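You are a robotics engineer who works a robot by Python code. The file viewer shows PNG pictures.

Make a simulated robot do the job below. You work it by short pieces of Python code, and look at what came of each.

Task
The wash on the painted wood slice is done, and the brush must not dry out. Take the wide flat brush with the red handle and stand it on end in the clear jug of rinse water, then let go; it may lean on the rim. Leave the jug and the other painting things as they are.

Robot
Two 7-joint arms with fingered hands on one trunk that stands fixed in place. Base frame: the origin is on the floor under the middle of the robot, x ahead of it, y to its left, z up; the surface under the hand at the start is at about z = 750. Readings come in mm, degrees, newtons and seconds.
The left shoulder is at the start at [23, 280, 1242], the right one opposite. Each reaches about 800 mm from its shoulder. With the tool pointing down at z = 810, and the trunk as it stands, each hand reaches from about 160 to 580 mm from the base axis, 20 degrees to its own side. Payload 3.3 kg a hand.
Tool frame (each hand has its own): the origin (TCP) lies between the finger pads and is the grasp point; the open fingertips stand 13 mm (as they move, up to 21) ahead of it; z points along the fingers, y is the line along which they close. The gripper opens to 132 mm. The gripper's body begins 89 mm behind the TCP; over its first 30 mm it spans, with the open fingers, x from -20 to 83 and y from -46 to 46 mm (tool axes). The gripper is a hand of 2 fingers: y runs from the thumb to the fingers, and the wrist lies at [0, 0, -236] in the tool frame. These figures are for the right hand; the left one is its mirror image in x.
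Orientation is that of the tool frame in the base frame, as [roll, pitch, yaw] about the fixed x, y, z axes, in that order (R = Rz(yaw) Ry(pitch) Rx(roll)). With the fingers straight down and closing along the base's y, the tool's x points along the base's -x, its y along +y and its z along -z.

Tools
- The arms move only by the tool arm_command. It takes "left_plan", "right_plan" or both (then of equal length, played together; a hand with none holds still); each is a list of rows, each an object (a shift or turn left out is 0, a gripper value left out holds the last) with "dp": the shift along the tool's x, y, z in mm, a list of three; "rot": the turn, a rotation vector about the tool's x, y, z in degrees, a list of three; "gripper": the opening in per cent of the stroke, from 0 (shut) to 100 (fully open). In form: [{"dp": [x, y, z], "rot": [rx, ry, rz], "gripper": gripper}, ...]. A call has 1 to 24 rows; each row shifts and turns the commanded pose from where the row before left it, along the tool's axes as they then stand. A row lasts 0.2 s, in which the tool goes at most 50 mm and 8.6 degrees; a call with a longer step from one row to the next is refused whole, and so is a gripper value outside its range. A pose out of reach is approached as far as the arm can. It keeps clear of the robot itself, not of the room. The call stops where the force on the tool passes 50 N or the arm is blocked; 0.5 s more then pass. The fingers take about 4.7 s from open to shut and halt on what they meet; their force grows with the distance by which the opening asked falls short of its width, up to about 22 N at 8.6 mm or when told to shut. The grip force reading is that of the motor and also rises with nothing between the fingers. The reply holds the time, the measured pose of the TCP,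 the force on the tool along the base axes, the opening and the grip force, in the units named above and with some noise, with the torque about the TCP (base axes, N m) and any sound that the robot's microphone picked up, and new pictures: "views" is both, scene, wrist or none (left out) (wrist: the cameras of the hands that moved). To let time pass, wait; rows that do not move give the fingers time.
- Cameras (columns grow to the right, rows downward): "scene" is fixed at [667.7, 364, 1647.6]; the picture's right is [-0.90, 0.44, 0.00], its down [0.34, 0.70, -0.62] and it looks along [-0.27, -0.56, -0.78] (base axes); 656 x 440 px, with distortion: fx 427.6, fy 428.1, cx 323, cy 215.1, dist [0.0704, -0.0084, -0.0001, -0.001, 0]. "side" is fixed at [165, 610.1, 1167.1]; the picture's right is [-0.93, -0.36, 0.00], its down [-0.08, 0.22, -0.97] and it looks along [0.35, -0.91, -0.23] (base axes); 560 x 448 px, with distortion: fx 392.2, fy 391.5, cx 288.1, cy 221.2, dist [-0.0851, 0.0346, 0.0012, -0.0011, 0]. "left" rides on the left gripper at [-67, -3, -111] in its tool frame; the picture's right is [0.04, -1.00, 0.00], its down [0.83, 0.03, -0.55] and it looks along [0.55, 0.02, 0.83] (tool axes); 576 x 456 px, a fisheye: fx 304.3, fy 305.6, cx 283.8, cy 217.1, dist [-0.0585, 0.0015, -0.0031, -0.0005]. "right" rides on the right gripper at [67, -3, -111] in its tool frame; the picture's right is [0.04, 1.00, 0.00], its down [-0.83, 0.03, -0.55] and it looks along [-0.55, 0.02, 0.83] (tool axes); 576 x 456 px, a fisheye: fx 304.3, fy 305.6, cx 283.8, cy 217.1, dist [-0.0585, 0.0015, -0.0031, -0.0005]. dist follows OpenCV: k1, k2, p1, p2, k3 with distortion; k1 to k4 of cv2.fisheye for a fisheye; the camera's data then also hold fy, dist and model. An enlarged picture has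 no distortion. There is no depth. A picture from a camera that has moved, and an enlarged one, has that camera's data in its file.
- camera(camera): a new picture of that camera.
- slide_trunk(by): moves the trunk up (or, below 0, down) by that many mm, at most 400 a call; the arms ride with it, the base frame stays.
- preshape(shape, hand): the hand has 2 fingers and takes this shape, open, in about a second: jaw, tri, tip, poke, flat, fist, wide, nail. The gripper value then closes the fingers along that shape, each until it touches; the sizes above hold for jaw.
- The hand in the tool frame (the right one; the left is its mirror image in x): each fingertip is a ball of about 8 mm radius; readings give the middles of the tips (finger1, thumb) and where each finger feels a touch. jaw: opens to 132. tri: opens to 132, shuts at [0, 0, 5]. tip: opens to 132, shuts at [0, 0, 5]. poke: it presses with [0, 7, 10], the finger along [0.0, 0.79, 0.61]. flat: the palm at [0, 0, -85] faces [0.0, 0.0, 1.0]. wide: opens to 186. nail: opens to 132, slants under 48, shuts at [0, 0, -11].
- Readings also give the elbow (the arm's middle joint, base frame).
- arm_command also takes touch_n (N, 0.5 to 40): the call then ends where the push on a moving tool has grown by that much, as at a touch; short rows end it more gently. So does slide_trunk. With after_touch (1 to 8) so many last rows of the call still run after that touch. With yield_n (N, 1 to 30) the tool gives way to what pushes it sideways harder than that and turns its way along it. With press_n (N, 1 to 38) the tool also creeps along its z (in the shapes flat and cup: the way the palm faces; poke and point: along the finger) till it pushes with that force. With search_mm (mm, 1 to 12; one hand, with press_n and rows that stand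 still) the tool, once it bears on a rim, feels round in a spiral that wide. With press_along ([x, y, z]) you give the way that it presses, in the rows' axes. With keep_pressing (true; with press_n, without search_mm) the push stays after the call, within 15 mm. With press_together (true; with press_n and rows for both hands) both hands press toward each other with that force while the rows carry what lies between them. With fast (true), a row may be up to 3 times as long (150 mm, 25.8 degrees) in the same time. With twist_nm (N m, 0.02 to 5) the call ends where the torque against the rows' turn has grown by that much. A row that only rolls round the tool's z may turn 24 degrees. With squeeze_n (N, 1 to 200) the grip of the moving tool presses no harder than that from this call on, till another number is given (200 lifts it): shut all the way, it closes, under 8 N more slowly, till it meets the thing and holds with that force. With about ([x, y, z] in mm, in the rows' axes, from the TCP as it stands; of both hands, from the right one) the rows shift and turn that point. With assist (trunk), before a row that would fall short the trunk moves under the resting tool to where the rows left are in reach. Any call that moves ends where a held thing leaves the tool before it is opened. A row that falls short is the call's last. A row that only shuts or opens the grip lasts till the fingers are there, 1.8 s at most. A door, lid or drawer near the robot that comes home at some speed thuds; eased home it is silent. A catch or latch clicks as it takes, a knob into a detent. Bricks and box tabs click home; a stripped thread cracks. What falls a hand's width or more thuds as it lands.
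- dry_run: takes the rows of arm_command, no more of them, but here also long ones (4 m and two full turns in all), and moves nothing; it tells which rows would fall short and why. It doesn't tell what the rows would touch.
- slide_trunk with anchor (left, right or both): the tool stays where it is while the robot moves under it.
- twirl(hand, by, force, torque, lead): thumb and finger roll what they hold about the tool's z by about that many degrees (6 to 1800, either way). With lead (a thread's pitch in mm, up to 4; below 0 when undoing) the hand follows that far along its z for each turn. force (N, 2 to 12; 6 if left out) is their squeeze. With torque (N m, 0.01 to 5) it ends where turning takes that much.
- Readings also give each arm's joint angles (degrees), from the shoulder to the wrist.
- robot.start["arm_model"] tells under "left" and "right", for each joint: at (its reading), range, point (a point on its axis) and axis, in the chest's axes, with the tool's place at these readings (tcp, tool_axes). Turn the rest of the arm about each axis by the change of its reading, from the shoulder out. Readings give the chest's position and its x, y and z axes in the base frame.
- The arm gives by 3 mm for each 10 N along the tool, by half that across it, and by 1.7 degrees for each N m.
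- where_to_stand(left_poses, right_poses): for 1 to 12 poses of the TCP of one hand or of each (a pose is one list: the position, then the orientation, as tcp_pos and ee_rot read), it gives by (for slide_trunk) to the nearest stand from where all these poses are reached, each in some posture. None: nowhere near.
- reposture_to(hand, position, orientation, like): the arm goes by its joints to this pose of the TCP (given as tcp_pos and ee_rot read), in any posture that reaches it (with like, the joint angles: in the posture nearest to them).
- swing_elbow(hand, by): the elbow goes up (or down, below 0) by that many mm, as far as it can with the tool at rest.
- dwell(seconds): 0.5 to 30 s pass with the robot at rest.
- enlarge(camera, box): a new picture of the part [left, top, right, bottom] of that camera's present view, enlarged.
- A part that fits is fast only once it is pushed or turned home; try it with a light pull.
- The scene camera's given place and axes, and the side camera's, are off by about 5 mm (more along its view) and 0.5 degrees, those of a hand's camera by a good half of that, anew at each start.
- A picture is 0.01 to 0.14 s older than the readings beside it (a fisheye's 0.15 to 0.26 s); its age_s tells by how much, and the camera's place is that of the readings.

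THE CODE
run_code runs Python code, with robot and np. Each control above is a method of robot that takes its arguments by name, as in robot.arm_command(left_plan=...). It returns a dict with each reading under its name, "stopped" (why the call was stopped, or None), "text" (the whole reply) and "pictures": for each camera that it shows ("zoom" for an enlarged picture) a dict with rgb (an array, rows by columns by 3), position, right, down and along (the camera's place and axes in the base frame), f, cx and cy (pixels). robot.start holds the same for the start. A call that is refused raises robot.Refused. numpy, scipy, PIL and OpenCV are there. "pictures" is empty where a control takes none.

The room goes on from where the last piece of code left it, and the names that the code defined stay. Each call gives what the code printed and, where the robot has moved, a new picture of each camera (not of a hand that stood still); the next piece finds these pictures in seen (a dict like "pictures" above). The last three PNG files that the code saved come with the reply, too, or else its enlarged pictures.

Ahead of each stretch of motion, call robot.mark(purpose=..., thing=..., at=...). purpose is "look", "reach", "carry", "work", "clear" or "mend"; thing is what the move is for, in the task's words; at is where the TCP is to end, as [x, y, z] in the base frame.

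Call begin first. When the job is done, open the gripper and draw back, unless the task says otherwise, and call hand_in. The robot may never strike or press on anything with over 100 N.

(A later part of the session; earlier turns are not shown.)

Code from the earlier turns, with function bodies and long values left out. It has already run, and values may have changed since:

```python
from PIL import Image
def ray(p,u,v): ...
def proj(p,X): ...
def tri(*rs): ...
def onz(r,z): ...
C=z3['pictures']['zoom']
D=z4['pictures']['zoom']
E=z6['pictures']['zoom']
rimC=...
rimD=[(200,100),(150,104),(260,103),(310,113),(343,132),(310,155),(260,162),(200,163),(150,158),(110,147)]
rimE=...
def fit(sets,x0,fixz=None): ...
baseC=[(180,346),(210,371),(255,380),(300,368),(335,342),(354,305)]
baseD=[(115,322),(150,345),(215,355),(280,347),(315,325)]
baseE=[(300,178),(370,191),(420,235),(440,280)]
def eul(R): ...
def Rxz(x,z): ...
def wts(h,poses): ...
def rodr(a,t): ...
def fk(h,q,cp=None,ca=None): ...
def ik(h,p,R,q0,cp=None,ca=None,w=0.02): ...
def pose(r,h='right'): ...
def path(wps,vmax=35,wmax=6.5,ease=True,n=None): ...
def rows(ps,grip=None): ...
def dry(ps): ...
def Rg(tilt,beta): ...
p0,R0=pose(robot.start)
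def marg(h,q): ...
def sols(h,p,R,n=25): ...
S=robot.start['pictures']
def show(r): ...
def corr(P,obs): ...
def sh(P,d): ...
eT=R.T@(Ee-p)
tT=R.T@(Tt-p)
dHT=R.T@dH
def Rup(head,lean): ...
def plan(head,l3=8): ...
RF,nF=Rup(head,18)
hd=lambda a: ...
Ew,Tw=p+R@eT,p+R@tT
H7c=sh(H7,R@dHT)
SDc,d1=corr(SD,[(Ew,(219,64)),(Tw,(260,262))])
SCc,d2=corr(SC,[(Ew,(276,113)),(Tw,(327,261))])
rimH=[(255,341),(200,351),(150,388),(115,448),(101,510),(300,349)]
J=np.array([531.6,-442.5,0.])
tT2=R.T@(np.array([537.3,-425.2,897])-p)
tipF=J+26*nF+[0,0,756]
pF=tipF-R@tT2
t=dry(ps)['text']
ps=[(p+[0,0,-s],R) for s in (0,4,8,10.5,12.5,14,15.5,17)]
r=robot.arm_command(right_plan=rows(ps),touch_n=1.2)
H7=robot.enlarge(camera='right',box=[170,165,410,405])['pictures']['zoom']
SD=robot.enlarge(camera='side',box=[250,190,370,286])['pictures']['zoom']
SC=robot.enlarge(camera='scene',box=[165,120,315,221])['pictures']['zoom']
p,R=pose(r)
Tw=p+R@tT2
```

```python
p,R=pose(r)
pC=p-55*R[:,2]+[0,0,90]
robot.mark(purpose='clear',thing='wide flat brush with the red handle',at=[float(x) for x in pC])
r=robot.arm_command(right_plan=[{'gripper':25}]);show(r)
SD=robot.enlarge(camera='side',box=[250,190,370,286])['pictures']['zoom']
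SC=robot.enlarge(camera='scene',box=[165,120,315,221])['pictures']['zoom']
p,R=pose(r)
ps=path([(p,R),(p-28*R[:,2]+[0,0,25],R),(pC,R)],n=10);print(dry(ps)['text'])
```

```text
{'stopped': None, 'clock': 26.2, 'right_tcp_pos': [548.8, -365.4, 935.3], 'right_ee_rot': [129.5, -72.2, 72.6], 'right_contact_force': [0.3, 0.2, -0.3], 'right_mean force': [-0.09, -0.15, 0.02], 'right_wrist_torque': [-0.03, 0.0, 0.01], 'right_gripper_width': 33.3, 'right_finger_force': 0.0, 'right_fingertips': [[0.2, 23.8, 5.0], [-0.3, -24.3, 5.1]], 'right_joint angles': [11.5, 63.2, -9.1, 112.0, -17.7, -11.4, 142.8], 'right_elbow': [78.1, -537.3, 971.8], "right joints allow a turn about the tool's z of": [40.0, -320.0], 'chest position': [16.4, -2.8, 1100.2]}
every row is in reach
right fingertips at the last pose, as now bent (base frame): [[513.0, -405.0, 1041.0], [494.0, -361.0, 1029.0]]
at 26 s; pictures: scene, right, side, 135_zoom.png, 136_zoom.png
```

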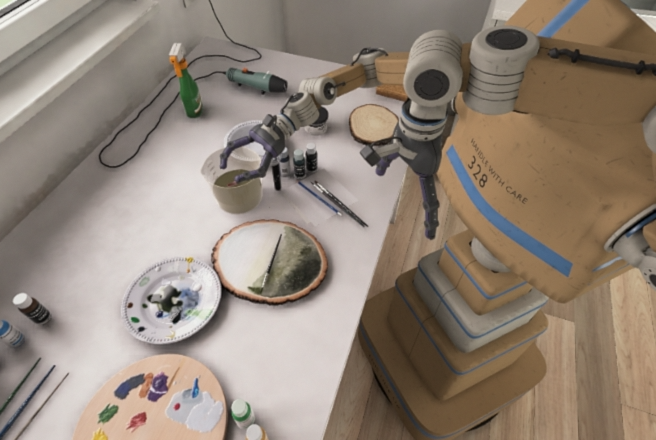

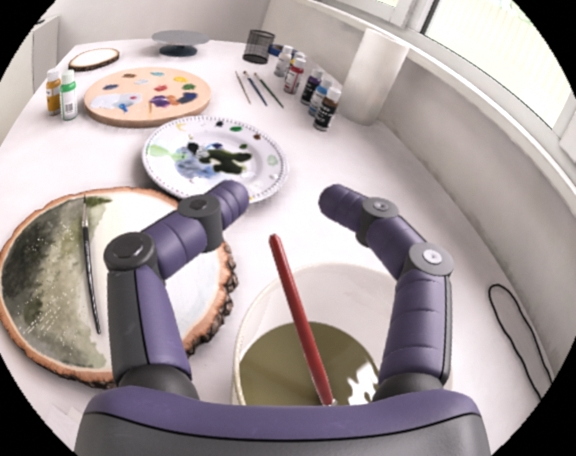

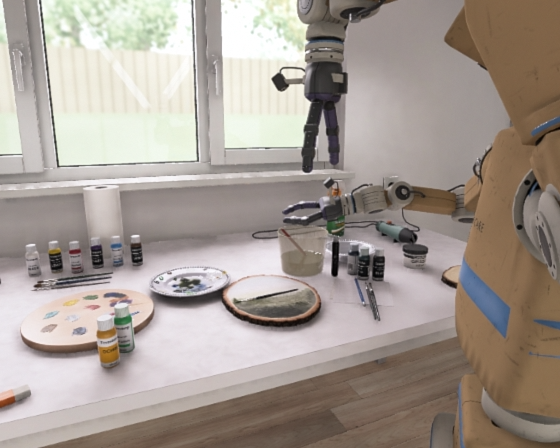

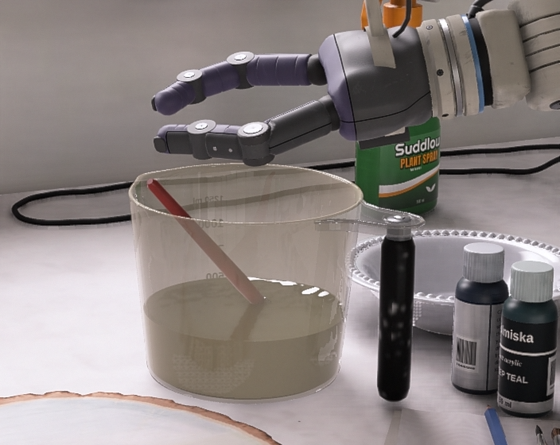

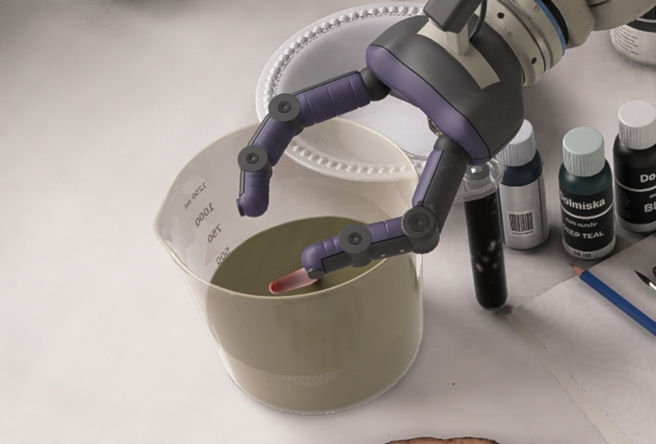

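```python
e0=tri(ray(sh(SD,d1),150,183),ray(sh(SC,d2),272,288),ray(sh(seen['right'],R@dHT),275,237));print('end before',e0)
ps=path([(p,R),(pC,R)],n=14)
r=robot.arm_command(right_plan=rows(ps,85));show(r)
SD=robot.enlarge(camera='side',box=[250,195,370,291])['pictures']['zoom']
SC=robot.enlarge(camera='scene',box=[165,120,315,221])['pictures']['zoom']
H9=robot.enlarge(camera='right',box=[205,235,375,405])['pictures']['zoom']
```

```text
end before (array([ 565.2, -361.4,  896.8]), [1.6, 0.7, 1.2])
{'stopped': None, 'clock': 29.3, 'right_tcp_pos': [495.7, -384.8, 1033.2], 'right_ee_rot': [129.4, -72.1, 72.7], 'right_contact_force': [0.2, -0.2, -0.6], 'right_wrist_torque': [-0.01, 0.01, 0.03], 'right_gripper_width': 113.0, 'right_finger_force': 0.0, 'right_fingertips': [[-0.1, 63.6, 6.3], [0.2, -65.3, 5.2]], 'right_joint angles': [-12.3, 74.5, 29.9, 125.4, -30.2, -10.0, 163.2], 'right_elbow': [37.7, -567.0, 1032.0], "right joints allow a turn about the tool's z of": [10.0, -330.0], 'chest position': [16.1, -2.9, 1100.3]}
at 29 s; pictures: scene, right, side, 140_zoom.png, 141_zoom.png, 142_zoom.png
```

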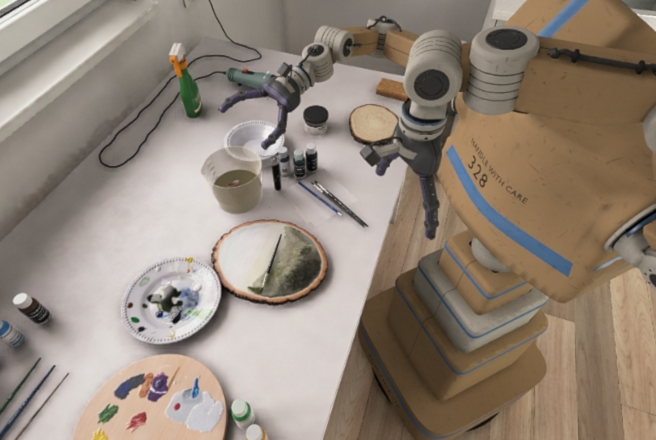

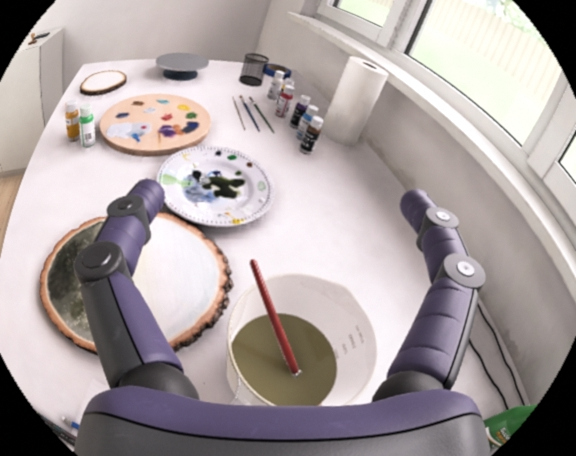

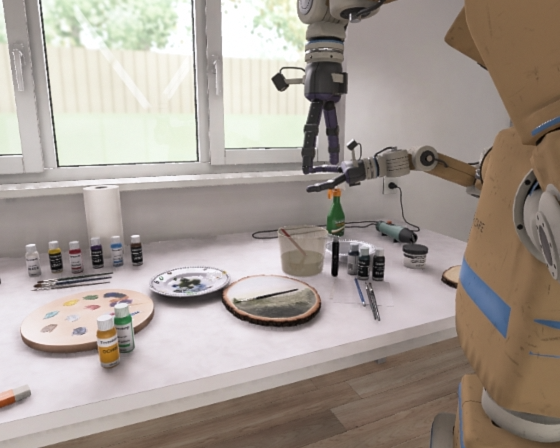

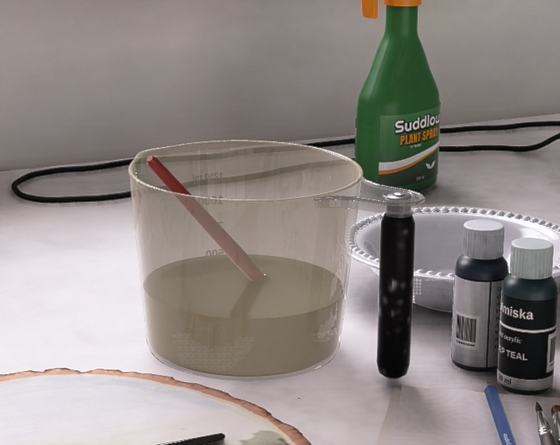

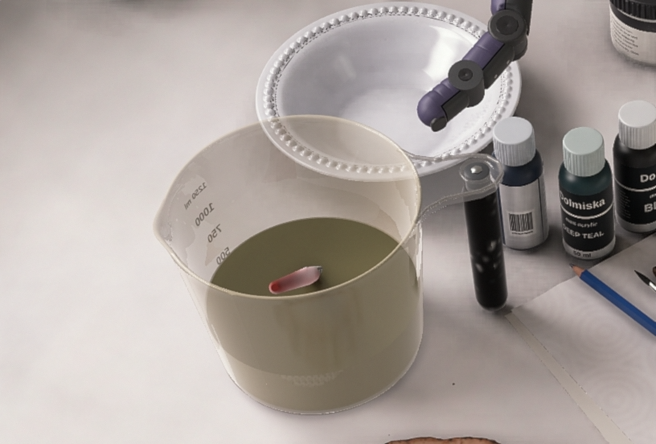

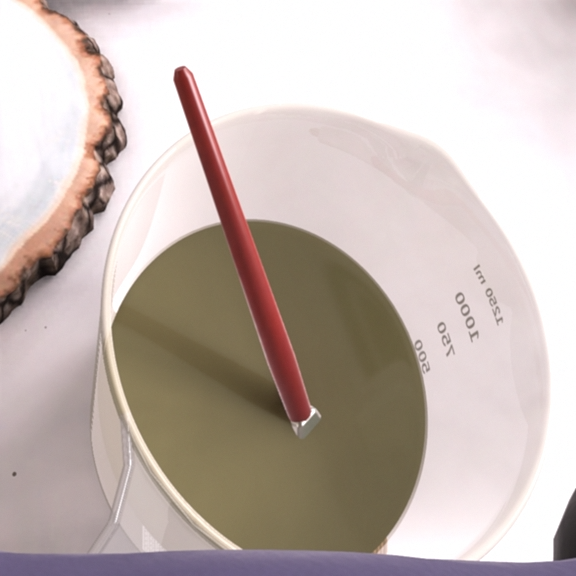

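```python
p,R=pose(r);H9c=sh(H9,R@dHT)
e1=tri(ray(sh(SD,d1),150,158),ray(sh(SC,d2),272,288),ray(H9c,181,69));n1=tri(ray(sh(SD,d1),257,276),ray(sh(SC,d2),314,274),ray(H9c,302,418))
d=e1[0]-n1[0];d/=np.linalg.norm(d);tp=e1[0]-201*d
print(e0,e1,n1,'lean',np.degrees(np.arccos(d[2])),'tip',tp,np.linalg.norm((tp-J)[:2]))
now=robot.camera(camera='scene')['pictures']['scene']['rgb'];st=S['scene']['rgb']
df=np.clip(np.abs(now.astype(int)-st.astype(int))*3,0,255).astype(np.uint8)
Image.fromarray(np.hstack([st[:,:450],now[:,:450],df[:,:450]])).save('cmp.png')
```

```text
(array([ 565.2, -361.4,  896.8]), [1.6, 0.7, 1.2]) (array([ 565. , -361.3,  897.5]), [1.2, 0.8, 0.7]) (array([ 526.6, -457.3,  797.7]), [1.0, 0.9, 0.5]) lean 46.02147184723635 tip [ 511.3 -495.6  757.9] 56.817635237246
at 29 s; pictures: cmp.png
```

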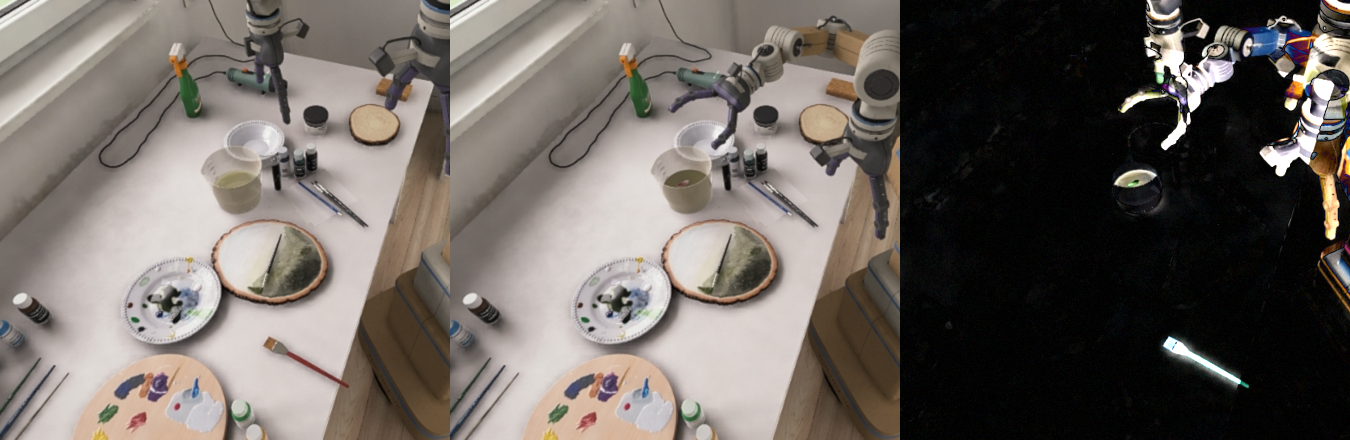

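Request:
hand_in()

```text
Handed in.
```

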